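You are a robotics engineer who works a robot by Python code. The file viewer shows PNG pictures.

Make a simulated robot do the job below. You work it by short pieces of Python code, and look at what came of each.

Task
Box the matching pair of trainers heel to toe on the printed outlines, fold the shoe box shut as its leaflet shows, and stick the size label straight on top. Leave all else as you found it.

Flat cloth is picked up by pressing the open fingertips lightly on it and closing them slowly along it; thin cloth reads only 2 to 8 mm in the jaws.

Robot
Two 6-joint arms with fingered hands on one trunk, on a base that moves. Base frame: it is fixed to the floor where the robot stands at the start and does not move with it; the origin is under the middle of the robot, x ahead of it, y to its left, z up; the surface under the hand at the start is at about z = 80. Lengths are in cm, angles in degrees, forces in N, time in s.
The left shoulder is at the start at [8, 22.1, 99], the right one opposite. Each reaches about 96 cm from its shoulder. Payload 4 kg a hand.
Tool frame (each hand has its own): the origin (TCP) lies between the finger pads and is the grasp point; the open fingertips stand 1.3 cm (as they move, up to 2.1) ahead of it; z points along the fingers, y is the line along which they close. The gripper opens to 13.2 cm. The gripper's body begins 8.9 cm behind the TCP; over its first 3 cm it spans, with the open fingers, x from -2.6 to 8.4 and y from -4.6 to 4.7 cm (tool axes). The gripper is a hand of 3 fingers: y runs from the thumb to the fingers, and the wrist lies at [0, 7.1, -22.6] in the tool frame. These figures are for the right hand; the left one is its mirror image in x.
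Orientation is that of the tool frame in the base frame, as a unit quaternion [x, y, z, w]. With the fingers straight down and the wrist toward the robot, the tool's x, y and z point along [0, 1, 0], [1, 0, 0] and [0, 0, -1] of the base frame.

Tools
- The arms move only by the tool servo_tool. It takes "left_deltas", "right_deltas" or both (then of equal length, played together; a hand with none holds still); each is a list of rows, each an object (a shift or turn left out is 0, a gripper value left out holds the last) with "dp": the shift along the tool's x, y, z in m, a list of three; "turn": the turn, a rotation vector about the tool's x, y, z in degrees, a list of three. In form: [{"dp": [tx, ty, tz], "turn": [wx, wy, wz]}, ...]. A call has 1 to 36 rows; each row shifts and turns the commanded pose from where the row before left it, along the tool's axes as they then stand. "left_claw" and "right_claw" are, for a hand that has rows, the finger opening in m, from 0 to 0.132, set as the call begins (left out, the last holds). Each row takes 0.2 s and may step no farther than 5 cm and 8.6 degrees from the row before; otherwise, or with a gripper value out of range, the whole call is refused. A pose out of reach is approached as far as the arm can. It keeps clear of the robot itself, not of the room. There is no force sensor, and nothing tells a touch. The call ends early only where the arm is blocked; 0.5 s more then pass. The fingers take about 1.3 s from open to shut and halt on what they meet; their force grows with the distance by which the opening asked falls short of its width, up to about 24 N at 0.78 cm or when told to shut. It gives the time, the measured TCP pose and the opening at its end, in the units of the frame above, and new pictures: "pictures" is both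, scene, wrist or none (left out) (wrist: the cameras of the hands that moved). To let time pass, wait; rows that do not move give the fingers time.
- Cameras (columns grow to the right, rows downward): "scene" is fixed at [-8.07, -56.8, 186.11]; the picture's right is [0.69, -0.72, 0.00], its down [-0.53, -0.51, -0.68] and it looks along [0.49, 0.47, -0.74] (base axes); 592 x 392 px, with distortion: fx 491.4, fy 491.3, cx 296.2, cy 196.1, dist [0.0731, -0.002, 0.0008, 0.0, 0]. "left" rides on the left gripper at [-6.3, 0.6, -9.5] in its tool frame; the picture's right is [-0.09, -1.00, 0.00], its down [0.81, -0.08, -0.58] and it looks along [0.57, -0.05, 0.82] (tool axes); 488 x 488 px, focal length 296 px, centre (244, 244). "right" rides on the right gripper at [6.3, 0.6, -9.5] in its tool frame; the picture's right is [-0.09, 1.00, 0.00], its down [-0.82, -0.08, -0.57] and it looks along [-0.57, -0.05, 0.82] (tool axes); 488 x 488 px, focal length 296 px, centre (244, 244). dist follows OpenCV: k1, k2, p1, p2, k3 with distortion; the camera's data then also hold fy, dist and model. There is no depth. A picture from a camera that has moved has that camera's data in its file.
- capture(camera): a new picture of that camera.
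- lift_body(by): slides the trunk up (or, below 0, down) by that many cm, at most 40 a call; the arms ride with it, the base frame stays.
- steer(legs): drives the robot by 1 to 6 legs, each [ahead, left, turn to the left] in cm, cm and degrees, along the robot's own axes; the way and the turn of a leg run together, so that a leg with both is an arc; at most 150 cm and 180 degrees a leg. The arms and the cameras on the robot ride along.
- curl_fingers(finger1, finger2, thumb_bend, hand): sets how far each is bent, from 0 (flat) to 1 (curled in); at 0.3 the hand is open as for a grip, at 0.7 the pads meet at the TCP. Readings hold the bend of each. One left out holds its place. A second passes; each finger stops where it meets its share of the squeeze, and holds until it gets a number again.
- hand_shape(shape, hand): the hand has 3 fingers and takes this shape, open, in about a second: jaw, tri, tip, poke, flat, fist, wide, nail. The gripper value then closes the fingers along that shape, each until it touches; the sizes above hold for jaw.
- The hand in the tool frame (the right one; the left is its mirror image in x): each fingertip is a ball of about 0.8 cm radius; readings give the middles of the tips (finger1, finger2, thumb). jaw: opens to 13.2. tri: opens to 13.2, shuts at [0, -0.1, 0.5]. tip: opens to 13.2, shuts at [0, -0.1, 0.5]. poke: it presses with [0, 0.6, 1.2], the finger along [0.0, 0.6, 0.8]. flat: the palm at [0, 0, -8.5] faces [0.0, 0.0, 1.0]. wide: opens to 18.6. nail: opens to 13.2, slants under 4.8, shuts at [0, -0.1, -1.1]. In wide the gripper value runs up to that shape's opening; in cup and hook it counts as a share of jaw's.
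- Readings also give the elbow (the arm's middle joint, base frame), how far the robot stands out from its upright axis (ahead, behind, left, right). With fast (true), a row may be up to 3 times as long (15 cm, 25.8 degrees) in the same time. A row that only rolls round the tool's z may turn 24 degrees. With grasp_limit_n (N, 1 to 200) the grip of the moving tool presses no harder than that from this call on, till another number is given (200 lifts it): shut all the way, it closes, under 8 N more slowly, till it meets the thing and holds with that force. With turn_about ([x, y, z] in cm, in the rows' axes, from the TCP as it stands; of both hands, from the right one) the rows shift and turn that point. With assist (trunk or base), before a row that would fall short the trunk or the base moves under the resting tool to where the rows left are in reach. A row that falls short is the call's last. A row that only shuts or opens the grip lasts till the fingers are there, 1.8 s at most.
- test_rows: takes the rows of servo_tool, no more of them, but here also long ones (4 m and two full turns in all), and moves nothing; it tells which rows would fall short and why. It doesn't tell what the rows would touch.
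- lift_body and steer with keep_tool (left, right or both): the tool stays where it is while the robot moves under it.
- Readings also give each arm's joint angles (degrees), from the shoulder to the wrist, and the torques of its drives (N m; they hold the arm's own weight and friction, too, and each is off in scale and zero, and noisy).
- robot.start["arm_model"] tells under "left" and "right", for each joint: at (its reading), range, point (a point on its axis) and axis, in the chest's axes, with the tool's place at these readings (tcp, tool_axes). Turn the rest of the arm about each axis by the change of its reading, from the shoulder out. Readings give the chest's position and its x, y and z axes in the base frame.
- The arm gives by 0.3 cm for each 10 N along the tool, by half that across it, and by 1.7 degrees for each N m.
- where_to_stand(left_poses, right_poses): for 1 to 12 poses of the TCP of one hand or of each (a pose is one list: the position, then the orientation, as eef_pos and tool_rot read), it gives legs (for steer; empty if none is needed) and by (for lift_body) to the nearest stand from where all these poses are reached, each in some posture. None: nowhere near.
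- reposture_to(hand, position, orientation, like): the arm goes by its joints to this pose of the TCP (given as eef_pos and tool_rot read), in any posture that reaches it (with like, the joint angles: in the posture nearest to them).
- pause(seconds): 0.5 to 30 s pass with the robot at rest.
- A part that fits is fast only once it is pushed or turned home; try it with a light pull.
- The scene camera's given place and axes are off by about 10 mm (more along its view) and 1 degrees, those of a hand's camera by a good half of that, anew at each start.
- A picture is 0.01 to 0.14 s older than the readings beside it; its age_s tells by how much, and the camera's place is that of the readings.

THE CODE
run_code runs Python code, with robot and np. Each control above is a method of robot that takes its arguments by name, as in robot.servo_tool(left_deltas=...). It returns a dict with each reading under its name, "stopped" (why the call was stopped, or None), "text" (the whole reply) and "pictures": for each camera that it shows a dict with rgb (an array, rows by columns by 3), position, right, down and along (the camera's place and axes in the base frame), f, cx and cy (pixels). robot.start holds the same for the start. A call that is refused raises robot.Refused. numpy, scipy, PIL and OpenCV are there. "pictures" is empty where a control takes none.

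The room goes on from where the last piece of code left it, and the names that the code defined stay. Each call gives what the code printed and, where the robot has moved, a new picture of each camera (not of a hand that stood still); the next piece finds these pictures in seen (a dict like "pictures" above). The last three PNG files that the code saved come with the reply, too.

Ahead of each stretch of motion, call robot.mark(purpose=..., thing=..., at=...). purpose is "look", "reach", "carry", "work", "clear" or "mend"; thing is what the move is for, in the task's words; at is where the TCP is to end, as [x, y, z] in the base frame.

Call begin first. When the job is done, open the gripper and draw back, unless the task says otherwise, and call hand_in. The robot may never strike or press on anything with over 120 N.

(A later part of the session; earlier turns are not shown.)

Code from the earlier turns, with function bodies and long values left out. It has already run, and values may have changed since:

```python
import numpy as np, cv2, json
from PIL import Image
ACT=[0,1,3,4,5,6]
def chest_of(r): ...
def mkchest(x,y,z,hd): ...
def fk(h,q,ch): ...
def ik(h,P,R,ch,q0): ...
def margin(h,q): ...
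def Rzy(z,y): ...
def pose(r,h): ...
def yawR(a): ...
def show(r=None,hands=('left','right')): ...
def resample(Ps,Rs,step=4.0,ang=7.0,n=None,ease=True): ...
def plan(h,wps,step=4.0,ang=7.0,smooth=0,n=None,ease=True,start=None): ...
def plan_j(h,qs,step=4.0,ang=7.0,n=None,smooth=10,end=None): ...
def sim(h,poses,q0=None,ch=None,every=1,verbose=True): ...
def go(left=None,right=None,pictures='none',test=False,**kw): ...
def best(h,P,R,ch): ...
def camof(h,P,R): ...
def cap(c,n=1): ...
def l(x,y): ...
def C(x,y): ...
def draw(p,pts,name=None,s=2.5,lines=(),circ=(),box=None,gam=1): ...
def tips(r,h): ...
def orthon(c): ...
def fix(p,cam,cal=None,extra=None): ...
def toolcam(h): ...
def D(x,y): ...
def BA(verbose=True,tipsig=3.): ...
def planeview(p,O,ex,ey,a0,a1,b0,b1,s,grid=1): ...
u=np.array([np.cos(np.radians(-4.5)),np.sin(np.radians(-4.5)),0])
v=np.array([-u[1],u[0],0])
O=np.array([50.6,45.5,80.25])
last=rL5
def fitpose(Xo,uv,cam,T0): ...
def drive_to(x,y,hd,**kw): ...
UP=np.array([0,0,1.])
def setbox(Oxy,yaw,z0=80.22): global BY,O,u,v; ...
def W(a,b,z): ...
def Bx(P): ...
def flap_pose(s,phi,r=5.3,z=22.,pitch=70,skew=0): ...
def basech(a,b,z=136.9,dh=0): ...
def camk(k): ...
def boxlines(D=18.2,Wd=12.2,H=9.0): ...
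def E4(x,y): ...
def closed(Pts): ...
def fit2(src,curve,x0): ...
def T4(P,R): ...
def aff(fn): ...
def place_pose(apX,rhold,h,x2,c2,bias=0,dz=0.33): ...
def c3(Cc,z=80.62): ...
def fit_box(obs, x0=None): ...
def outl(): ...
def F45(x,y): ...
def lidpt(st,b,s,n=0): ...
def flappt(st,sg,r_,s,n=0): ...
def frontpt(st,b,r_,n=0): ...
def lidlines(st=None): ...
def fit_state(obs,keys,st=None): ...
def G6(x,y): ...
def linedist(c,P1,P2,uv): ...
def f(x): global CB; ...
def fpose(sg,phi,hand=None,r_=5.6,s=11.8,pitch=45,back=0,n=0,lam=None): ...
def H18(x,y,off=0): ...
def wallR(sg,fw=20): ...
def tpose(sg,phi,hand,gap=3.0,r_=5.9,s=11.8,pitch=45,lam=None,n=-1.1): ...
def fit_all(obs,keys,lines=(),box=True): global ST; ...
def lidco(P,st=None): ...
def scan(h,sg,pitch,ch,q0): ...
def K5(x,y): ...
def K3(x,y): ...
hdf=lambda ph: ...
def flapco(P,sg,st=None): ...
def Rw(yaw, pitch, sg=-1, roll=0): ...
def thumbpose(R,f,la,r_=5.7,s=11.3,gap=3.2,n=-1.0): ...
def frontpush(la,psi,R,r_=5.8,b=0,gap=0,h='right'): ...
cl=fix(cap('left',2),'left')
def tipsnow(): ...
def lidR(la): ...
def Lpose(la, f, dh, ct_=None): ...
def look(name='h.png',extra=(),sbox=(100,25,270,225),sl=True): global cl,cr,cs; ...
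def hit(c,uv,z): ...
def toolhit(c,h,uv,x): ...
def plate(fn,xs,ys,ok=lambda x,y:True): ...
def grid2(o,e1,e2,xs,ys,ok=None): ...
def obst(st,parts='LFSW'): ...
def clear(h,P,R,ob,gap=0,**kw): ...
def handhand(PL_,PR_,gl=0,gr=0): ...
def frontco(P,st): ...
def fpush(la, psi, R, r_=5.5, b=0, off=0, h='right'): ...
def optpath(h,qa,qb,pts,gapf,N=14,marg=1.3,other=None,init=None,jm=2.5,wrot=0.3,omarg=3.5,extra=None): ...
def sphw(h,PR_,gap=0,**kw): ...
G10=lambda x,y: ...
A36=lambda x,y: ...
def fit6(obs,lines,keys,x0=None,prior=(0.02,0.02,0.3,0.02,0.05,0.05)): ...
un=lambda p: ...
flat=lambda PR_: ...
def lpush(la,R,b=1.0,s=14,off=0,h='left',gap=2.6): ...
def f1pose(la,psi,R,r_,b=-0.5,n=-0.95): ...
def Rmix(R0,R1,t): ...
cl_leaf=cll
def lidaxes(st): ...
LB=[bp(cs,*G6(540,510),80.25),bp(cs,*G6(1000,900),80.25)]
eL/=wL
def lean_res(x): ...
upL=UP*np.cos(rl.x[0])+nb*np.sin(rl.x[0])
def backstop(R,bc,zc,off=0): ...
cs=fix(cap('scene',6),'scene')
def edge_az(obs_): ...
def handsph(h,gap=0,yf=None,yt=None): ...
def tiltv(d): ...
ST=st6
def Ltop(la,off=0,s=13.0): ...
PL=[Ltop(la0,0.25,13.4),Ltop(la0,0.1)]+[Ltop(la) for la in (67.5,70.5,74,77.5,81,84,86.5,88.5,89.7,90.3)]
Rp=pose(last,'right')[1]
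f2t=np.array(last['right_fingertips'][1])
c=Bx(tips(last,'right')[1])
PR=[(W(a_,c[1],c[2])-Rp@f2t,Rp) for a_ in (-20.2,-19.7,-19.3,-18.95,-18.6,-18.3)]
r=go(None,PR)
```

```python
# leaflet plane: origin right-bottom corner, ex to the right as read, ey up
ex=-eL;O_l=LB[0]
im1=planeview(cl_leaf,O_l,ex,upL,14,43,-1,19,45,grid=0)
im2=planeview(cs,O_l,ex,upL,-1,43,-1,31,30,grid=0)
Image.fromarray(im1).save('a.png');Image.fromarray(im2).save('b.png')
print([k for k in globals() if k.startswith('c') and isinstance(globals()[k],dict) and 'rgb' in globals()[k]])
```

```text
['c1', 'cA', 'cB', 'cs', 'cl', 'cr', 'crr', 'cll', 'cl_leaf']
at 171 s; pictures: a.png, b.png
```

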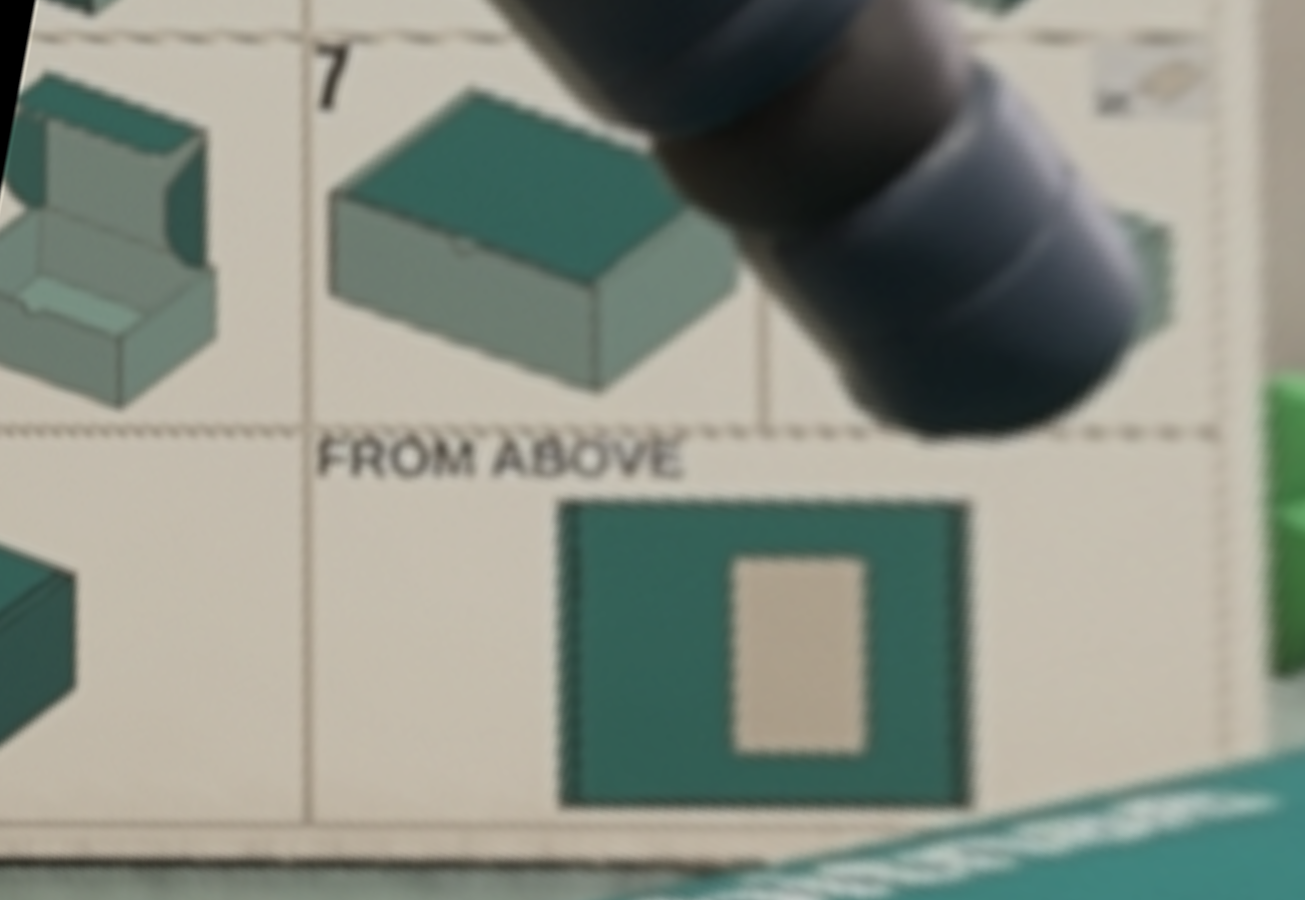

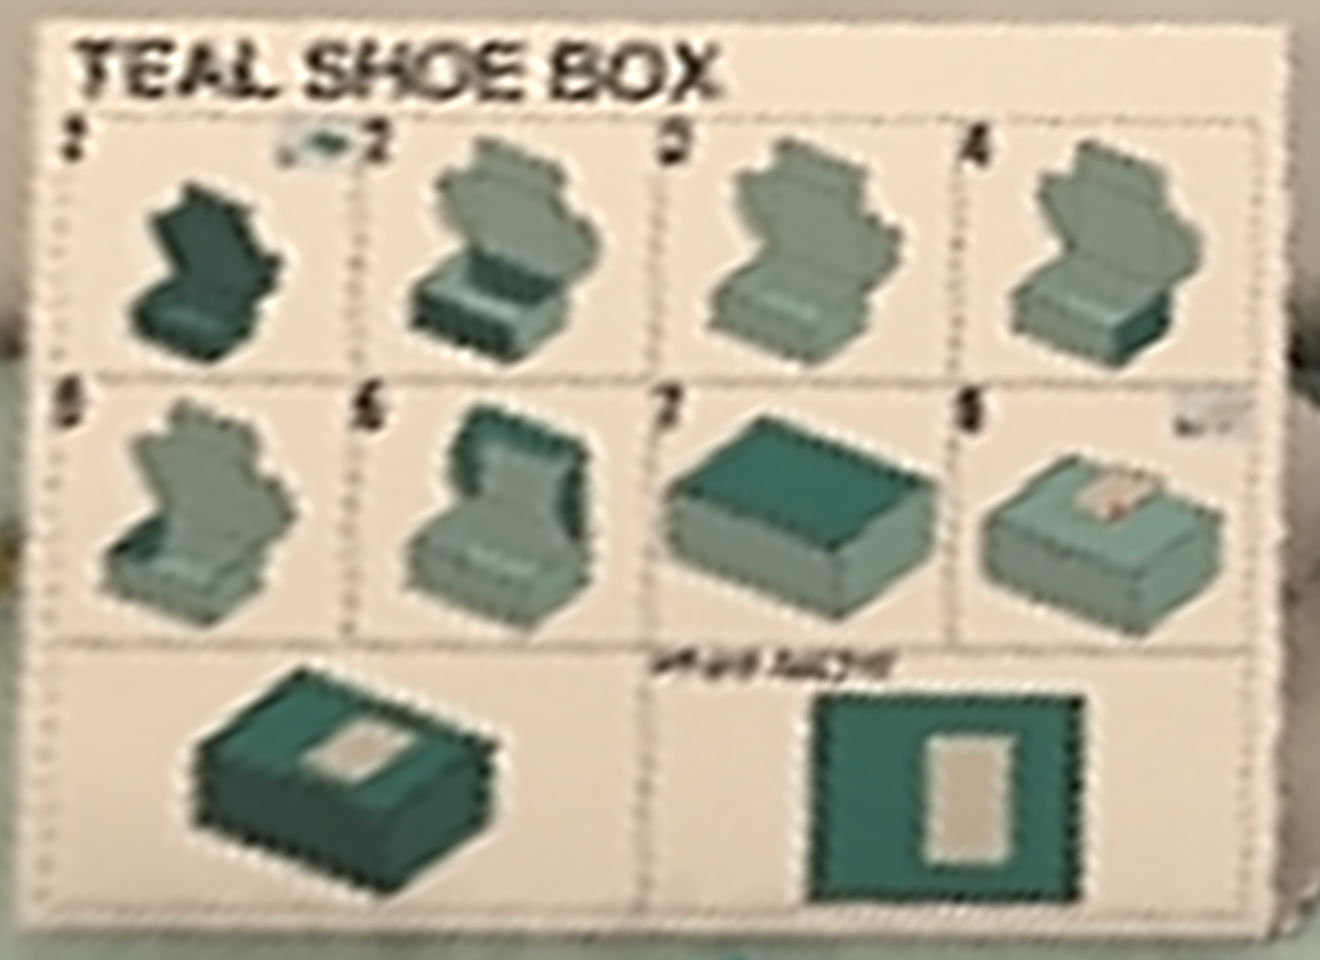

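```python
ST.update(lam=90,psi=90,hz=-0.4)
def fitbox(obs,lines=()):
    T6,st6,x6=fit6(obs,list(lines),[],prior=(0.002,0.002,5,0.002,5,5))
    o6=T6(W(0,0,0));e6=T6(W(1,0,0))-o6;setbox(o6[:2],np.degrees(np.arctan2(e6[1],e6[0])));print(O,BY)
fitbox([(cs,lambda s:W(-18.1,-12.2,0.05),*G10(888,1024)),(cs,lambda s:W(-0.1,-12.2,0.05),*G10(1272,643)),(cs,lambda s:W(-0.1,-12.2,9.0),*G10(1250,425)),(cs,lambda s:W(-18.0,-12.2,9.0),*G10(846,802)),(cs,lambda s:W(-18.0,12.2,9.0),*G10(175,483))],
 [(cl,lambda s:(W(0,-8,9),W(0,8,9)),*H18(*p,0)) for p in [(878,410),(560,580)]]+[(cl,lambda s:(W(-16,-12.2,9),W(-2,-12.2,9)),*H18(*p,0)) for p in [(190,507),(480,587)]])
def Rlab(yaw,pitch):
    d=yawR(yaw)@np.array([np.cos(np.radians(pitch)),0,-np.sin(np.radians(pitch))]);return Rzy(d,UP)
RP_=[(np.array([62.0,-37.2,87.6]),Rlab(-4.5,8)),(np.array([52,-36.4,94]),Rlab(-4.5,15)),(np.array([45,0,99]),Rlab(5,20)),(W(-14,-2.1,13),Rlab(BY,22)),(W(-21,-2.1,14),Rlab(BY,22))]
LP_=[(W(-1,5,20),Rw(-85,65,sg=1)),(W(-4.5,-2.1,10),Rw(-85,70,sg=1)),(W(-14,-5,10),Rw(-85,70,sg=1))]
for bx,by,hd,zz in [(-4,0,0,137),(-4,0,10,137),(-4,5,10,137),(-4,5,20,137),(-8,8,10,137),(0,8,0,137),(-4,8,0,130),(-8,5,10,127)]:
    c_=mkchest(bx,by,zz,hd);print(bx,by,hd,zz)
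    q=np.array([0,20,0,70,0,-30,0.])
    for P,R in RP_:
        q,e=ik('right',P,R,c_,q);pts=fk('right',q,c_)[2];print('   R',q[ACT].round(0),'e%.1f'%e,'elb',(c_[1].T@(pts[3]-c_[0])).round(0),'wr',(c_[1].T@(pts[5]-c_[0])).round(0))
    q=np.array(last['left_joint angles'])
    for P,R in LP_[::2]:
        q,e=ik('left',P,R,c_,q);print('   L',q[ACT].round(0),'e%.1f'%e)
```

```text
da,db,dz,yaw,roll,pitch [ 0.87  0.13 -0.    0.7   0.   -0.  ] {}
[ 0.5 -0.9 -0.   0.8 -1.1  0.6 -0.2 -0.5  1.6 -1.9  0.7 -0.5 -1.6  0.9]
[51.68 45.04 80.22] 13.343831417411929
-4 0 0 137
   R [ 20.   2.  91.  13. -53. -20.] e0.0 elb [ 12. -24. -37.] wr [ 45. -36. -39.]
   R [ 24. -10. 118.  12. -75. -19.] e0.0 elb [  5. -21. -38.] wr [ 36. -35. -30.]
   R [-42.  -7. 128. -18. -95.  32.] e0.0 elb [  7. -23. -38.] wr [ 30.  -2. -24.]
   R [-74.  37.  57. -24. -80.  61.] e0.0 elb [ 15.   3. -28.] wr [ 25.  36. -29.]
   R [-80.  31.  69. -25. -88.  64.] e0.0 elb [ 12.   0. -30.] wr [ 18.  34. -28.]
   L [  42.   24.  102.   29.  -92. -172.] e4.5
   L [  31.   -5.  124.   16.  -82. -172.] e4.3
-4 0 10 137
   R [ 35.  -3.  96.  16. -54. -25.] e0.0 elb [ 10. -23. -38.] wr [ 38. -43. -39.]
   R [ 41. -14. 122.  15. -76. -25.] e0.0 elb [  4. -19. -37.] wr [ 30. -41. -30.]
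   R [-35. -14. 133. -19. -96.  34.] e0.0 elb [  4. -25. -37.] wr [ 30.  -7. -24.]
   R [-67.  32.  66. -25. -85.  63.] e0.0 elb [ 17.  -1. -30.] wr [ 31.  31. -29.]
   R [-73.  27.  76. -26. -92.  66.] e0.0 elb [ 14.  -2. -32.] wr [ 24.  30. -28.]
   L [  28.   27.   97.   27.  -88. -172.] e3.9
   L [  18.   -1.  119.   16.  -80. -172.] e3.1
-4 5 10 137
   R [ 41.   1.  92.  21. -56. -33.] e0.0 elb [ 11. -25. -37.] wr [ 37. -48. -39.]
   R [ 48.  -9. 118.  19. -79. -33.] e0.0 elb [  6. -20. -38.] wr [ 29. -46. -30.]
   R [-26. -19. 137. -15. -92.  27.] e0.0 elb [  0. -26. -37.] wr [ 29. -12. -24.]
   R [-65.  24.  80. -24. -89.  59.] e0.0 elb [ 15.  -5. -33.] wr [ 30.  26. -29.]
   R [-73.  19.  88. -26. -96.  64.] e0.0 elb [ 13.  -7. -34.] wr [ 23.  25. -28.]
   L [  24.   24.  102.   26.  -89. -172.] e2.3
   L [  13.   -4.  122.   16.  -78. -172.] e1.2
-4 5 20 137
   R [ 57.  -1.  95.  25. -59. -39.] e0.0 elb [  9. -25. -38.] wr [ 28. -53. -39.]
   R [ 66. -11. 119.  22. -81. -39.] e0.0 elb [  7. -19. -38.] wr [ 20. -50. -30.]
   R [-17. -26. 142. -15. -90.  28.] e0.0 elb [ -5. -26. -35.] wr [ 26. -17. -24.]
   R [-59.  19.  87. -25. -93.  61.] e0.0 elb [ 16.  -9. -34.] wr [ 34.  20. -29.]
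   R [-66.  15.  93. -27. -99.  66.] e0.0 elb [ 13. -10. -35.] wr [ 27.  21. -28.]
   L [  12.   28.   95.   25.  -85. -172.] e2.0
   L [   1.    1.  115.   16.  -76. -172.] e0.5
-8 8 10 137
   R [ 42.   9.  83.  22. -55. -34.] e0.0 elb [ 15. -28. -36.] wr [ 40. -51. -39.]
   R [ 48.  -2. 110.  19. -79. -32.] e0.0 elb [ 10. -24. -38.] wr [ 32. -49. -30.]
   R [-15. -16. 135. -10. -91.  18.] e0.0 elb [  2. -24. -37.] wr [ 32. -15. -24.]
   R [-60.  21.  84. -23. -88.  54.] e0.0 elb [ 16.  -7. -34.] wr [ 33.  22. -29.]
   R [-67.  16.  93. -25. -95.  59.] e0.0 elb [ 13.  -9. -35.] wr [ 26.  22. -28.]
   L [  19.   26.   98.   25.  -85. -172.] e1.2
   L [   8.   -0.  117.   15.  -75. -170.] e0.0
0 8 0 137
   R [ 33.   2.  91.  22. -57. -35.] e0.0 elb [ 12. -25. -37.] wr [ 41. -44. -39.]
   R [ 41.  -8. 117.  20. -80. -35.] e0.0 elb [  7. -21. -38.] wr [ 32. -43. -30.]
   R [-34. -21. 139. -14. -91.  25.] e0.0 elb [ -0. -27. -36.] wr [ 26. -10. -24.]
   R [-75.  21.  83. -24. -90.  59.] e0.0 elb [ 12.  -5. -33.] wr [ 21.  28. -29.]
   R [-83.  17.  91. -26. -97.  64.] e0.0 elb [ 10.  -7. -35.] wr [ 14.  26. -28.]
   L [  38.   14.  117.   29.  -95. -172.] e2.4
   L [  24.  -17.  133.   15.  -77. -172.] e1.9
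-4 8 0 130
   R [ 30.   7.  96.  19. -66. -28.] e0.0 elb [ 15. -26. -37.] wr [ 45. -44. -32.]
   R [ 36.  -0. 121.  18. -90. -27.] e0.0 elb [ 11. -24. -37.] wr [ 36. -43. -23.]
   R [ -29.   -8.  142.  -12. -106.   18.] e0.0 elb [  6. -23. -38.] wr [ 30. -10. -17.]
   R [-71.  26.  88. -23. -97.  51.] e0.0 elb [ 14.  -3. -32.] wr [ 25.  28. -22.]
   R [ -78.   21.   97.  -26. -104.   55.] e0.0 elb [ 11.  -5. -34.] wr [ 18.  26. -21.]
   L [  36.   25.  114.   31. -100. -172.] e0.1
   L [  24.   -5.  135.   19.  -90. -172.] e0.0
-8 5 10 127
   R [ 38.   8. 101.  17. -70. -24.] e0.0 elb [ 15. -27. -37.] wr [ 41. -48. -29.]
   R [ 44.   1. 125.  17. -95. -24.] e0.0 elb [ 11. -25. -37.] wr [ 33. -46. -20.]
   R [ -21.   -3.  143.  -14. -112.   18.] e0.0 elb [ 10. -21. -38.] wr [ 33. -12. -14.]
   R [ -61.   29.   88.  -24. -100.   50.] e0.0 elb [ 18.  -3. -31.] wr [ 34.  25. -19.]
   R [ -68.   25.   96.  -26. -107.   54.] e0.0 elb [ 15.  -4. -32.] wr [ 27.  25. -18.]
   L [  23.   37.   98.   28.  -96. -172.] e0.0
   L [  12.    9.  125.   18.  -93. -169.] e0.0
at 171 s; pictures: none, as the robot has not moved
```

```python
LP_=[(W(-1,5,20),Rw(-72,65,sg=1)),(W(-4.5,-2.1,10),Rw(-72,70,sg=1)),(W(-14,-5,10),Rw(-72,70,sg=1))]
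for bx,by,hd,zz in [(-6,12,10,137),(-6,16,10,137),(-6,20,10,137),(-4,16,5,137),(-8.6,32,10,130)]:
    c_=mkchest(bx,by,zz,hd);print(bx,by,hd,zz)
    q=np.array([40,20,0,70,20,-50,-30.])
    for P,R in RP_:
        q,e=ik('right',P,R,c_,q);pts=fk('right',q,c_)[2];print('   R',q[ACT].round(0),'e%.1f'%e,'elb',pts[3].round(0),(c_[1].T@(pts[3]-c_[0])).round(0),'wr',pts[5].round(0))
    q=np.array(last['left_joint angles'])
    for P,R in LP_[::2]:
        q,e=ik('left',P,R,c_,q);print('   L',q[ACT].round(0),'e%.1f'%e)
```

```text
-6 12 10 137
   R [ 48.  10.  81.  26. -57. -41.] e0.0 elb [ 14. -15. 101.] [ 15. -30. -36.] wr [ 41. -36.  98.]
   R [ 55.   0. 108.  22. -81. -39.] e0.0 elb [  8. -11. 100.] [ 10. -25. -37.] wr [ 32. -35. 107.]
   R [ -8. -21. 139.  -6. -89.  11.] e0.0 elb [ -4. -12. 101.] [ -2. -23. -36.] wr [ 26.  -2. 113.]
   R [-61.  14.  93. -23. -91.  54.] e0.0 elb [ 10.   4. 102.] [ 14. -11. -35.] wr [ 21.  36. 108.]
   R [-69.   9. 101. -25. -98.  59.] e0.0 elb [  7.   1. 101.] [ 11. -13. -36.] wr [ 14.  34. 109.]
   L [  15.   19.  109.   15.  -84. -160.] e0.0
   L [  -1.   -7.  123.   -0.  -73. -150.] e0.0
-6 16 10 137
   R [ 52.  14.  76.  28. -58. -46.] e0.0 elb [ 15. -13. 102.] [ 16. -32. -35.] wr [ 41. -36.  98.]
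   R [ 59.   4. 103.  24. -82. -42.] e0.0 elb [ 10.  -9. 100.] [ 11. -28. -37.] wr [ 32. -35. 107.]
   R [  3. -23. 140.  -1. -87.   2.] e0.0 elb [ -6.  -6. 101.] [ -3. -22. -36.] wr [ 26.  -2. 113.]
   R [-59.   8. 101. -23. -92.  51.] e0.0 elb [  9.   4. 100.] [ 13. -14. -37.] wr [ 21.  36. 108.]
   R [-68.   4. 109. -25. -98.  57.] e0.0 elb [  7.   2. 100.] [ 10. -16. -37.] wr [ 14.  34. 109.]
   L [  10.   17.  112.   11.  -84. -156.] e0.0
   L [  -9.   -7.  124.   -6.  -73. -143.] e0.0
-6 20 10 137
   R [ 55.  19.  69.  31. -58. -50.] e0.0 elb [ 17. -11. 103.] [ 17. -35. -34.] wr [ 41. -36.  98.]
   R [ 62.   9.  97.  25. -82. -46.] e0.0 elb [ 11.  -8. 101.] [ 12. -31. -36.] wr [ 32. -35. 107.]
   R [ 14. -23. 140.   4. -88.  -8.] e0.0 elb [ -6.   0. 101.] [ -3. -19. -36.] wr [ 26.  -2. 113.]
   R [-57.   3. 108. -22. -93.  49.] e0.0 elb [  8.   5. 100.] [ 11. -17. -37.] wr [ 21.  36. 108.]
   R [-66.  -2. 115. -25. -98.  56.] e0.0 elb [ 6.  2. 99.] [  9. -20. -38.] wr [ 14.  34. 109.]
   L [   5.   15.  114.    8.  -84. -152.] e0.0
   L [ -16.   -7.  124.  -11.  -74. -136.] e0.0
-4 16 5 137
   R [ 46.  13.  77.  28. -58. -45.] e0.0 elb [ 15. -13. 101.] [ 16. -31. -36.] wr [ 41. -36.  98.]
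   R [ 53.   3. 105.  24. -82. -42.] e0.0 elb [ 10. -10. 100.] [ 11. -27. -37.] wr [ 32. -35. 107.]
   R [ -5. -23. 140.  -3. -87.   5.] e0.0 elb [ -5.  -7. 101.] [ -3. -23. -36.] wr [ 26.  -2. 113.]
   R [-65.  10.  99. -23. -92.  52.] e0.0 elb [  9.   4. 101.] [ 12. -13. -36.] wr [ 21.  36. 108.]
   R [-73.   5. 107. -25. -98.  58.] e0.0 elb [  7.   2. 100.] [ 10. -15. -37.] wr [ 14.  34. 109.]
   L [  18.   12.  119.   13.  -86. -158.] e0.0
   L [  -3.  -13.  130.   -5.  -73. -144.] e0.0
-8.6 32 10 130
   R [ 61.  39.  48.  34. -60. -57.] e0.0 elb [ 19.  -9. 103.] [ 21. -45. -27.] wr [ 41. -36.  98.]
   R [ 68.  29.  80.  27. -87. -49.] e0.0 elb [14. -6. 99.] [ 16. -42. -31.] wr [ 32. -35. 107.]
   R [  40.   -6.  140.   17. -108.  -25.] e0.0 elb [ 3. 12. 92.] [  8. -22. -38.] wr [ 26.  -2. 113.]
   R [ -43.   -7.  131.  -18. -101.   33.] e0.0 elb [ 3. 11. 92.] [  7. -23. -38.] wr [ 21.  36. 108.]
   R [ -54.  -14.  139.  -22. -105.   41.] e0.0 elb [ 1.  7. 93.] [  5. -26. -37.] wr [ 14.  34. 109.]
   L [ -11.   23.  116.   -4.  -94. -140.] e0.0
   L [ -34.    6.  122.  -22.  -90. -125.] e0.0
at 171 s; pictures: none, as the robot has not moved
```

```python
ch=chest_of(last);Pr,Rr=pose(last,'right');Pl,Rl=pose(last,'left')
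Rlook=Rlab(-4.5,25);Plook=np.array([50.0,-36.3,101.5])
wR=[(Pr-u*2.5,Rr),(Pr-u*3.5+UP*4-v*4,Rmix(Rr,Rlook,0.1)),(np.array([34.,18,98]),Rmix(Rr,Rlook,0.4)),(np.array([42.,-8,101]),Rmix(Rr,Rlook,0.75)),(Plook,Rlook)]
PR=[(Pr-u*0.5,Rr),(Pr-u*1.4,Rr)]+plan('right',wR,step=4.6,ang=7.5,smooth=3.5,start=(Pr-u*1.4,Rr))
Lw=(W(-2.0,4.0,19.5),Rl)
PL=[(Pl,Rl)]*2+[(Pl+u*0.2+UP*0.3,Rl),(Pl+u*0.35+UP*1.2,Rl),(Pl+u*0.5+UP*3,Rl)]+plan('left',[Lw],n=5,start=(Pl+u*0.5+UP*3,Rl))
things=np.vstack([np.array([[x+dx,y+dy,z] for dx in (-r_,0,r_) for dy in (-r_,0,r_)]) for x,y,z,r_ in [(43,20,88.5,2.5),(35,-5,86,5),(46,-14,86,5),(52,-2,85,1.5),(56,-19,83,1)]])
ob=obst(ST,'LW');ob['things']=things;ob['bench']=grid2(np.array([29.3,51,80.1]),yawR(-5)@[1,0,0],yawR(-5)@[0,1,0],np.arange(0,50,1.),np.arange(-100,10,1.))
q1=np.array(last['right_joint angles'])
for i,(P,R) in enumerate(PR):
    q1,e=ik('right',P,R,ch,q1);pts=fk('right',q1,ch)[2];print(i,P,q1[ACT].round(0),'e%.1f'%e,'elb',pts[3].round(0),{k:x for k,x in clear('right',P,R,ob).items() if x[0]<5})
print(len(PR),go(PL,PR,test=True))
```

```text
0 [32.54 37.49 86.59] [-56. -25. 112. -71. -74. -20.] e0.0 elb [ -2.   0. 101.] {'lid': (1.2, 'f2'), 'walls': (-0.21, 'f2'), 'bench': (4.3, 'f1')}
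1 [31.67 37.29 86.59] [-58. -25. 113. -71. -76. -19.] e0.0 elb [ -2.  -0. 101.] {'lid': (1.9, 'f2'), 'walls': (0.68, 'f2'), 'bench': (4.33, 'f1')}
2 [30.73 36.1  87.52] [-60. -28. 116. -70. -79. -17.] e0.0 elb [ -2.  -2. 102.] {'lid': (2.67, 'f2'), 'walls': (1.85, 'f2')}
3 [30.69 33.3  89.96] [-58. -31. 122. -67. -81. -14.] e0.0 elb [ -3.  -3. 103.] {'lid': (3.68, 'f2'), 'walls': (2.97, 'f2')}
4 [31.17 30.25 91.9 ] [-54. -35. 127. -64. -80. -11.] e0.0 elb [ -5.  -5. 104.] {'lid': (4.7, 'f1'), 'walls': (3.96, 'f1')}
5 [31.91 27.02 93.51] [-47. -38. 131. -61. -77. -10.] e0.0 elb [ -8.  -5. 105.] {'walls': (4.75, 'f1')}
6 [32.66 23.79 95.12] [-38. -41. 136. -56. -72. -10.] e0.0 elb [-11.  -4. 106.] {}
7 [33.41 20.55 96.72] [-27. -43. 140. -49. -67. -14.] e0.0 elb [-15.  -2. 107.] {}
8 [34.39 16.82 98.  ] [-11. -44. 143. -38. -60. -23.] e0.0 elb [-19.   3. 107.] {}
9 [35.66 12.61 98.62] [  8. -42. 144. -21. -56. -39.] e0.0 elb [-19.  11. 107.] {}
10 [36.96  8.39 99.11] [ 24. -38. 144.  -7. -59. -53.] e0.0 elb [-16.  17. 105.] {}
11 [38.26  4.17 99.6 ] [ 36. -32. 143.   2. -67. -59.] e0.0 elb [-12.  19. 103.] {}
12 [ 39.55  -0.05 100.08] [ 44. -25. 141.   8. -75. -61.] e0.0 elb [ -7.  19. 101.] {}
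13 [ 40.85  -4.27 100.57] [ 49. -18. 138.  11. -83. -60.] e0.0 elb [ -3.  17. 100.] {}
14 [ 42.13  -8.51 100.95] [ 54. -11. 133.  13. -89. -58.] e0.0 elb [ 0. 14. 99.] {}
15 [ 43.35 -12.78 101.08] [ 57.  -4. 128.  15. -93. -56.] e0.0 elb [ 4. 11. 99.] {}
16 [ 44.56 -17.06 101.16] [ 60.   2. 122.  17. -96. -55.] e0.0 elb [  6.   8. 100.] {}
17 [ 45.77 -21.33 101.24] [ 62.   8. 115.  18. -98. -53.] e0.0 elb [  9.   4. 100.] {}
18 [ 46.98 -25.61 101.31] [ 64.  15. 107.  18. -99. -51.] e0.0 elb [ 11.   1. 102.] {}
19 [ 48.19 -29.89 101.39] [ 66.  21.  99.  19. -99. -50.] e0.0 elb [ 12.  -2. 103.] {}
20 [ 49.4  -34.16 101.46] [ 67.  27.  89.  20. -99. -48.] e0.0 elb [ 14.  -6. 105.] {}
21 [ 50.  -36.3 101.5] [ 67.  31.  84.  20. -98. -47.] e0.0 elb [ 15.  -7. 107.] {}
22 right hand would fall short: row 11, 12, 13, 14, 15, 16, 17, 18, 19, 20, 21, 22 (row 11: the arm would meet the robot's body; short by 4.0 cm and 6.0 degrees; another posture of the arm reaches the last pose; with assist the robot looks for a place from which the rows are in reach)
left fingertips at the last pose, as now bent (base frame): [[41.5, 46.4, 99.6], [42.4, 44.5, 100.8], [56.0, 51.0, 98.2]]
right fingertips at the last pose, as now bent (base frame): [[50.2, -35.0, 101.4], [50.1, -37.4, 101.6], [49.9, -36.2, 101.5]]
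at 171 s; pictures: scene
```

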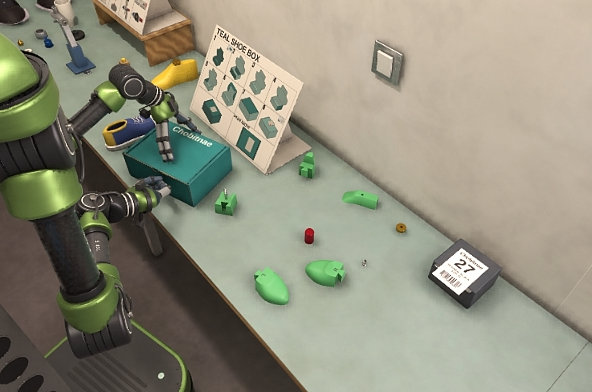

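```python
def fkq(h,x,c_=None):
    q=np.zeros(7);q[ACT]=x;return fk(h,q,c_ or chest_of(last))
def jpath(h,qs,smooth=12,c_=None):
    Q=[np.array(qs[0],float)]
    for q in qs[1:]:
        a=Q[-1];q=np.array(q,float);m=max(2,int(np.abs(q-a).max()));Q+=[a+(q-a)*t for t in np.arange(1,m+1)/m]
    Q=np.array(Q);N=len(Q);Q=np.array([Q[i-min(smooth,i,N-1-i):i+min(smooth,i,N-1-i)+1].mean(0) for i in range(N)])
    return [fkq(h,q,c_)[:2] for q in Q[1::2]]+[fkq(h,Q[-1],c_)[:2]]
pb=(Pr-u*2.2+UP*0.5,Rr);qa=ik('right',*pb,ch,last['right_joint angles'])[0][ACT];qb=ik('right',Plook,Rlook,ch,[67,31,0,84,20,-98,-47])[0][ACT]
for via in [[[-42,-24,126,-50,-82,-15],[10,-8,125,-8,-88,-25]],[[-45,-22,126,-48,-84,-10],[5,-10,128,-8,-88,-15]]]:
    J=jpath('right',[qa]+via+[qb]);PR=[(Pr-u*0.5,Rr),(Pr-u*1.4,Rr)]+plan('right',[pb]+J,step=4.7,ang=8,start=(Pr-u*1.4,Rr))
    q1=np.array(last['right_joint angles'])
    for i,(P,R) in enumerate(PR):
        q1,e=ik('right',P,R,ch,q1);pts=fk('right',q1,ch)[2]
        if i%2==0: print(i,P,'z',R[:,2].round(2),q1[ACT].round(0),'elb',pts[3].round(0),{k:x for k,x in clear('right',P,R,ob).items() if x[0]<5})
    print(len(PR),go(PL,PR,test=True)[:200])
```

```text
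0 [32.54 37.49 86.59] z [ 0.74  0.52 -0.42] [-56. -25. 112. -71. -74. -20.] elb [ -2.   0. 101.] {'lid': (1.2, 'f2'), 'walls': (-0.21, 'f2'), 'bench': (4.3, 'f1')}
2 [31.34 36.79 87.41] z [ 0.75  0.51 -0.42] [-59. -26. 115. -70. -78. -19.] elb [ -2.  -1. 102.] {'lid': (1.95, 'f2'), 'walls': (1.1, 'f2')}
4 [34.24 34.56 89.7 ] z [ 0.79  0.45 -0.41] [-51. -25. 120. -60. -80. -17.] elb [ -3.   1. 101.] {'lid': (0.36, 'th'), 'walls': (-0.28, 'th')}
6 [37.45 31.73 91.48] z [ 0.83  0.38 -0.42] [-41. -23. 124. -50. -82. -16.] elb [ -4.   3. 101.] {'lid': (0.39, 'f1'), 'walls': (0.92, 'th.1')}
8 [41.71 27.64 92.09] z [ 0.84  0.3  -0.45] [-27. -19. 126. -38. -84. -18.] elb [ -4.   6. 100.] {'lid': (2.54, 'f1'), 'walls': (1.74, 'f1'), 'things': (2.7, 'th.1')}
10 [46.62 21.8  92.96] z [ 0.86  0.23 -0.46] [-11. -14. 125. -25. -86. -21.] elb [ -2.  10. 100.] {'things': (2.5, 'th.1')}
12 [51.18 14.08 94.88] z [ 0.88  0.17 -0.44] [  6.  -9. 124. -11. -88. -25.] elb [ 1. 11. 99.] {}
14 [55.02  5.58 95.23] z [ 0.89  0.11 -0.44] [ 20.  -1. 118.  -3. -90. -29.] elb [ 6. 11. 99.] {}
16 [57.37 -3.45 95.23] z [ 0.88  0.07 -0.46] [ 31.   6. 110.   2. -92. -33.] elb [ 10.   9. 100.] {}
18 [ 57.78 -12.73  96.07] z [ 0.88  0.03 -0.47] [ 42.  14. 102.   7. -94. -37.] elb [ 14.   5. 101.] {}
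20 [ 56.34 -21.82  97.6 ] z [ 0.89 -0.01 -0.46] [ 52.  20.  95.  12. -95. -41.] elb [ 15.   1. 103.] {}
22 [ 53.26 -30.38  99.67] z [ 0.9  -0.04 -0.44] [ 61.  26.  88.  17. -97. -45.] elb [ 16.  -4. 105.] {}
24 [ 50.  -36.3 101.5] z [ 0.9  -0.07 -0.42] [ 67.  31.  84.  20. -98. -47.] elb [ 15.  -7. 107.] {}
25 every row is in reach
left fingertips at the last pose, as now bent (base frame): [[41.5, 46.4, 99.6], [42.4, 44.5, 100.8], [56.0, 51.0, 98.2]]
right fingertips at the last pose, as now bent (base fra
0 [32.54 37.49 86.59] z [ 0.74  0.52 -0.42] [-56. -25. 112. -71. -74. -20.] elb [ -2.   0. 101.] {'lid': (1.2, 'f2'), 'walls': (-0.21, 'f2'), 'bench': (4.3, 'f1')}
2 [31.24 36.98 87.42] z [ 0.75  0.51 -0.42] [-59. -26. 115. -70. -78. -18.] elb [ -2.  -1. 102.] {'lid': (2.01, 'f2'), 'walls': (1.16, 'f2')}
4 [33.55 36.08 89.76] z [ 0.79  0.48 -0.4 ] [-53. -24. 119. -61. -80. -15.] elb [ -2.   1. 101.] {'lid': (0.68, 'th'), 'walls': (-0.01, 'th')}
6 [36.06 34.64 91.93] z [ 0.82  0.43 -0.38] [-47. -23. 123. -52. -83. -12.] elb [ -3.   3. 101.] {'lid': (0.85, 'f1'), 'walls': (1.12, 'f1')}
8 [39.51 31.81 93.28] z [ 0.85  0.35 -0.39] [-36. -20. 126. -41. -85. -11.] elb [ -3.   5. 100.] {'lid': (2.36, 'f1'), 'walls': (2.32, 'th.1')}
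10 [44.02 26.81 93.93] z [ 0.87  0.27 -0.41] [-22. -16. 127. -29. -86. -12.] elb [ -3.   8. 100.] {'lid': (4.77, 'f1'), 'walls': (4.06, 'f1'), 'things': (3.27, 'th.2')}
12 [48.29 20.27 95.63] z [ 0.9   0.19 -0.4 ] [ -6. -13. 128. -17. -87. -14.] elb [ -1.  10. 100.] {'things': (4.5, 'th.2')}
14 [52.61 12.41 96.45] z [ 0.91  0.12 -0.4 ] [  9.  -7. 124.  -7. -89. -18.] elb [ 2. 12. 99.] {}
16 [56.2   4.15 95.88] z [ 0.9   0.07 -0.43] [ 22.   1. 116.  -1. -91. -24.] elb [  7.  11. 100.] {}
18 [58.09 -4.66 95.87] z [ 0.89  0.03 -0.45] [ 32.   8. 108.   4. -93. -29.] elb [ 11.   8. 100.] {}
20 [ 58.14 -13.64  96.63] z [ 0.89  0.   -0.46] [ 43.  15. 101.   9. -94. -34.] elb [ 14.   5. 102.] {}
22 [ 56.48 -22.39  98.  ] z [ 0.89 -0.02 -0.45] [ 52.  21.  95.  13. -96. -39.] elb [ 15.   0. 103.] {}
24 [ 53.28 -30.62  99.85] z [ 0.9  -0.05 -0.44] [ 61.  27.  88.  17. -97. -44.] elb [ 16.  -4. 105.] {}
26 [ 50.  -36.3 101.5] z [ 0.9  -0.07 -0.42] [ 67.  31.  84.  20. -98. -47.] elb [ 15.  -7. 107.] {}
27 every row is in reach
left fingertips at the last pose, as now bent (base frame): [[41.5, 46.4, 99.6], [42.4, 44.5, 100.8], [56.0, 51.0, 98.2]]
right fingertips at the last pose, as now bent (base fra
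at 171 s; pictures: scene
```

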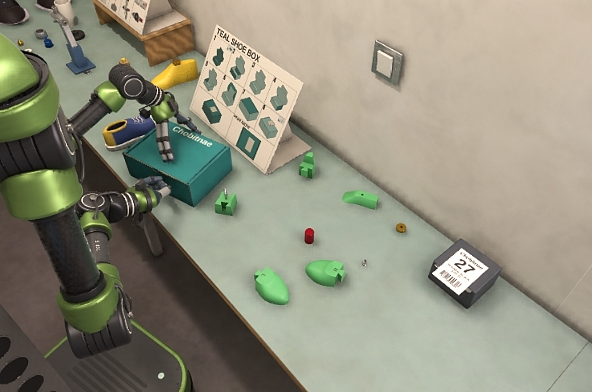

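```python
Rj=lambda x:fkq('right',x)[1]
wR=[(Pr-u*2.8+UP*0.8,Rr),(np.array([31.2,35,91.5]),Rj([-55,-26,121,-62,-82,-14])),(np.array([36,30,95.5]),Rj([-42,-22,127,-46,-85,-10])),(np.array([46,18,98]),Rj([-8,-13,129,-17,-88,-14])),(np.array([52,0,99]),Rj([26,2,116,1,-92,-26])),(np.array([52.5,-20,100.3]),Rj([52,19,98,13,-96,-39])),(Plook,Rlook)]
PR=[(Pr-u*0.5,Rr),(Pr-u*1.4,Rr)]+plan('right',wR,step=4.7,ang=8,smooth=3,start=(Pr-u*1.4,Rr))
q1=np.array(last['right_joint angles'])
for i,(P,R) in enumerate(PR):
    q1,e=ik('right',P,R,ch,q1);pts=fk('right',q1,ch)[2]
    print(i,P,q1[ACT].round(0),'elb',pts[3].round(0),{k:x for k,x in clear('right',P,R,ob).items() if x[0]<5})
print(len(PR),go(PL,PR,test=True)[:200])
```

```text
0 [32.54 37.49 86.59] [-56. -25. 112. -71. -74. -20.] elb [ -2.   0. 101.] {'lid': (1.2, 'f2'), 'walls': (-0.21, 'f2'), 'bench': (4.3, 'f1')}
1 [31.67 37.29 86.59] [-58. -25. 113. -71. -76. -19.] elb [ -2.  -0. 101.] {'lid': (1.9, 'f2'), 'walls': (0.68, 'f2'), 'bench': (4.33, 'f1')}
2 [30.66 36.75 87.81] [-60. -27. 116. -70. -79. -18.] elb [ -2.  -1. 102.] {'lid': (2.55, 'f2'), 'walls': (1.77, 'f2')}
3 [30.83 35.82 89.78] [-60. -27. 120. -66. -83. -16.] elb [ -2.  -1. 102.] {'lid': (2.93, 'f2'), 'walls': (2.23, 'f2')}
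4 [31.48 34.79 91.47] [-58. -28. 124. -62. -85. -14.] elb [ -2.  -1. 102.] {'lid': (3.33, 'f1'), 'walls': (2.58, 'f1')}
5 [32.78 33.36 92.82] [-53. -28. 127. -57. -85. -12.] elb [ -4.  -1. 102.] {'lid': (3.15, 'f1'), 'walls': (2.56, 'f1')}
6 [34.27 31.8  94.06] [-47. -28. 130. -52. -84. -12.] elb [ -5.  -0. 102.] {'lid': (3.47, 'f1'), 'walls': (3.13, 'f1')}
7 [35.86 30.1  95.21] [-41. -27. 133. -46. -84. -12.] elb [ -6.   1. 102.] {'lid': (4.28, 'f1'), 'walls': (4.16, 'f1')}
8 [37.9  27.72 95.97] [-32. -26. 134. -39. -83. -14.] elb [ -7.   3. 102.] {}
9 [40.17 25.   96.54] [-22. -25. 135. -32. -82. -16.] elb [ -7.   5. 101.] {}
10 [42.43 22.28 97.11] [-14. -22. 136. -24. -83. -19.] elb [ -7.   7. 101.] {}
11 [44.7  19.52 97.67] [ -5. -18. 135. -17. -86. -20.] elb [ -5.   9. 100.] {}
12 [46.78 15.62 98.13] [  4. -15. 134. -11. -89. -23.] elb [ -3.  11. 100.] {}
13 [48.25 11.25 98.37] [ 12. -12. 132.  -6. -91. -26.] elb [-1. 12. 99.] {}
14 [49.7   6.89 98.62] [ 20.  -8. 130.  -2. -93. -28.] elb [ 1. 12. 99.] {}
15 [51.16  2.52 98.86] [ 26.  -4. 127.   1. -96. -29.] elb [ 4. 11. 99.] {}
16 [52.02 -1.99 99.13] [ 32.  -0. 124.   4. -98. -30.] elb [ 6. 10. 99.] {}
17 [52.16 -6.59 99.43] [ 39.   3. 120.   7. -99. -33.] elb [  8.   9. 100.] {}
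18 [ 52.28 -11.19  99.73] [  44.    7.  117.   10. -100.  -36.] elb [ 10.   7. 100.] {}
19 [ 52.39 -15.79 100.03] [  49.   11.  112.   12. -101.  -38.] elb [ 11.   5. 101.] {}
20 [ 52.33 -20.38 100.33] [  54.   15.  106.   14. -101.  -39.] elb [ 13.   2. 102.] {}
21 [ 51.74 -24.94 100.66] [  58.   19.  101.   16. -101.  -42.] elb [ 14.  -0. 103.] {}
22 [ 51.05 -29.48 101.  ] [  62.   24.   95.   18. -100.  -44.] elb [ 14.  -3. 104.] {}
23 [ 50.35 -34.03 101.33] [ 66.  28.  88.  19. -99. -46.] elb [ 15.  -6. 106.] {}
24 [ 50.  -36.3 101.5] [ 67.  31.  84.  20. -98. -47.] elb [ 15.  -7. 107.] {}
25 every row is in reach
left fingertips at the last pose, as now bent (base frame): [[41.5, 46.4, 99.6], [42.4, 44.5, 100.8], [56.0, 51.0, 98.2]]
right fingertips at the last pose, as now bent (base fra
at 171 s; pictures: scene
```

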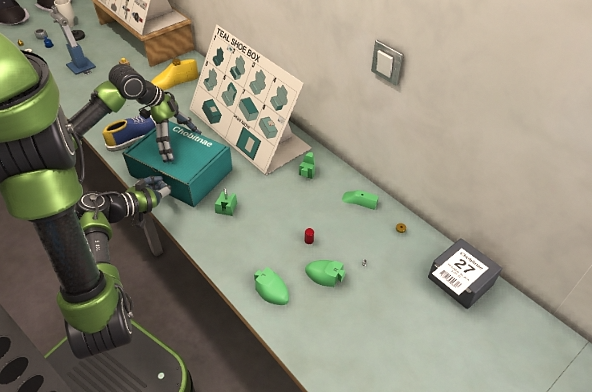

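```python
robot.mark(purpose='clear',thing='shoe box',at=Lw[0].tolist())
PL1=[(Pl,Rl),(Pl+u*0.1,Rl),(Pl+u*0.25+UP*0.4,Rl),(Pl+u*0.45+UP*1.8,Rl)]+plan('left',[Lw],n=4,start=(Pl+u*0.45+UP*1.8,Rl))
PR1=PR[:2]+plan('right',PR[2:6],n=6,start=PR[1])
r=go(PL1,PR1);print(r['stopped']);show()
look()
draw(cs,[],'s1.png',s=10,box=(105,105,235,225),gam=0.7)
```

```text
None
left P [48.78, 48.23, 99.48] z [0.03, -0.47, -0.88] y [-0.92, -0.35, 0.15] w 13.16 q [  -8.5   19.9  107.3    8.5  -88.5 -146.2]
right P [32.88, 33.66, 92.82] z [0.81, 0.44, -0.38] y [-0.32, 0.88, 0.35] w 0.01 q [-53.6 -27.6 127.  -57.9 -85.4 -12. ]
base [-8.61, 31.99, 10.0] chest [-8.49, 31.98, 136.86] t 174.0
at 174 s; pictures: scene, right, left, h.png, s2.png, s1.png
```

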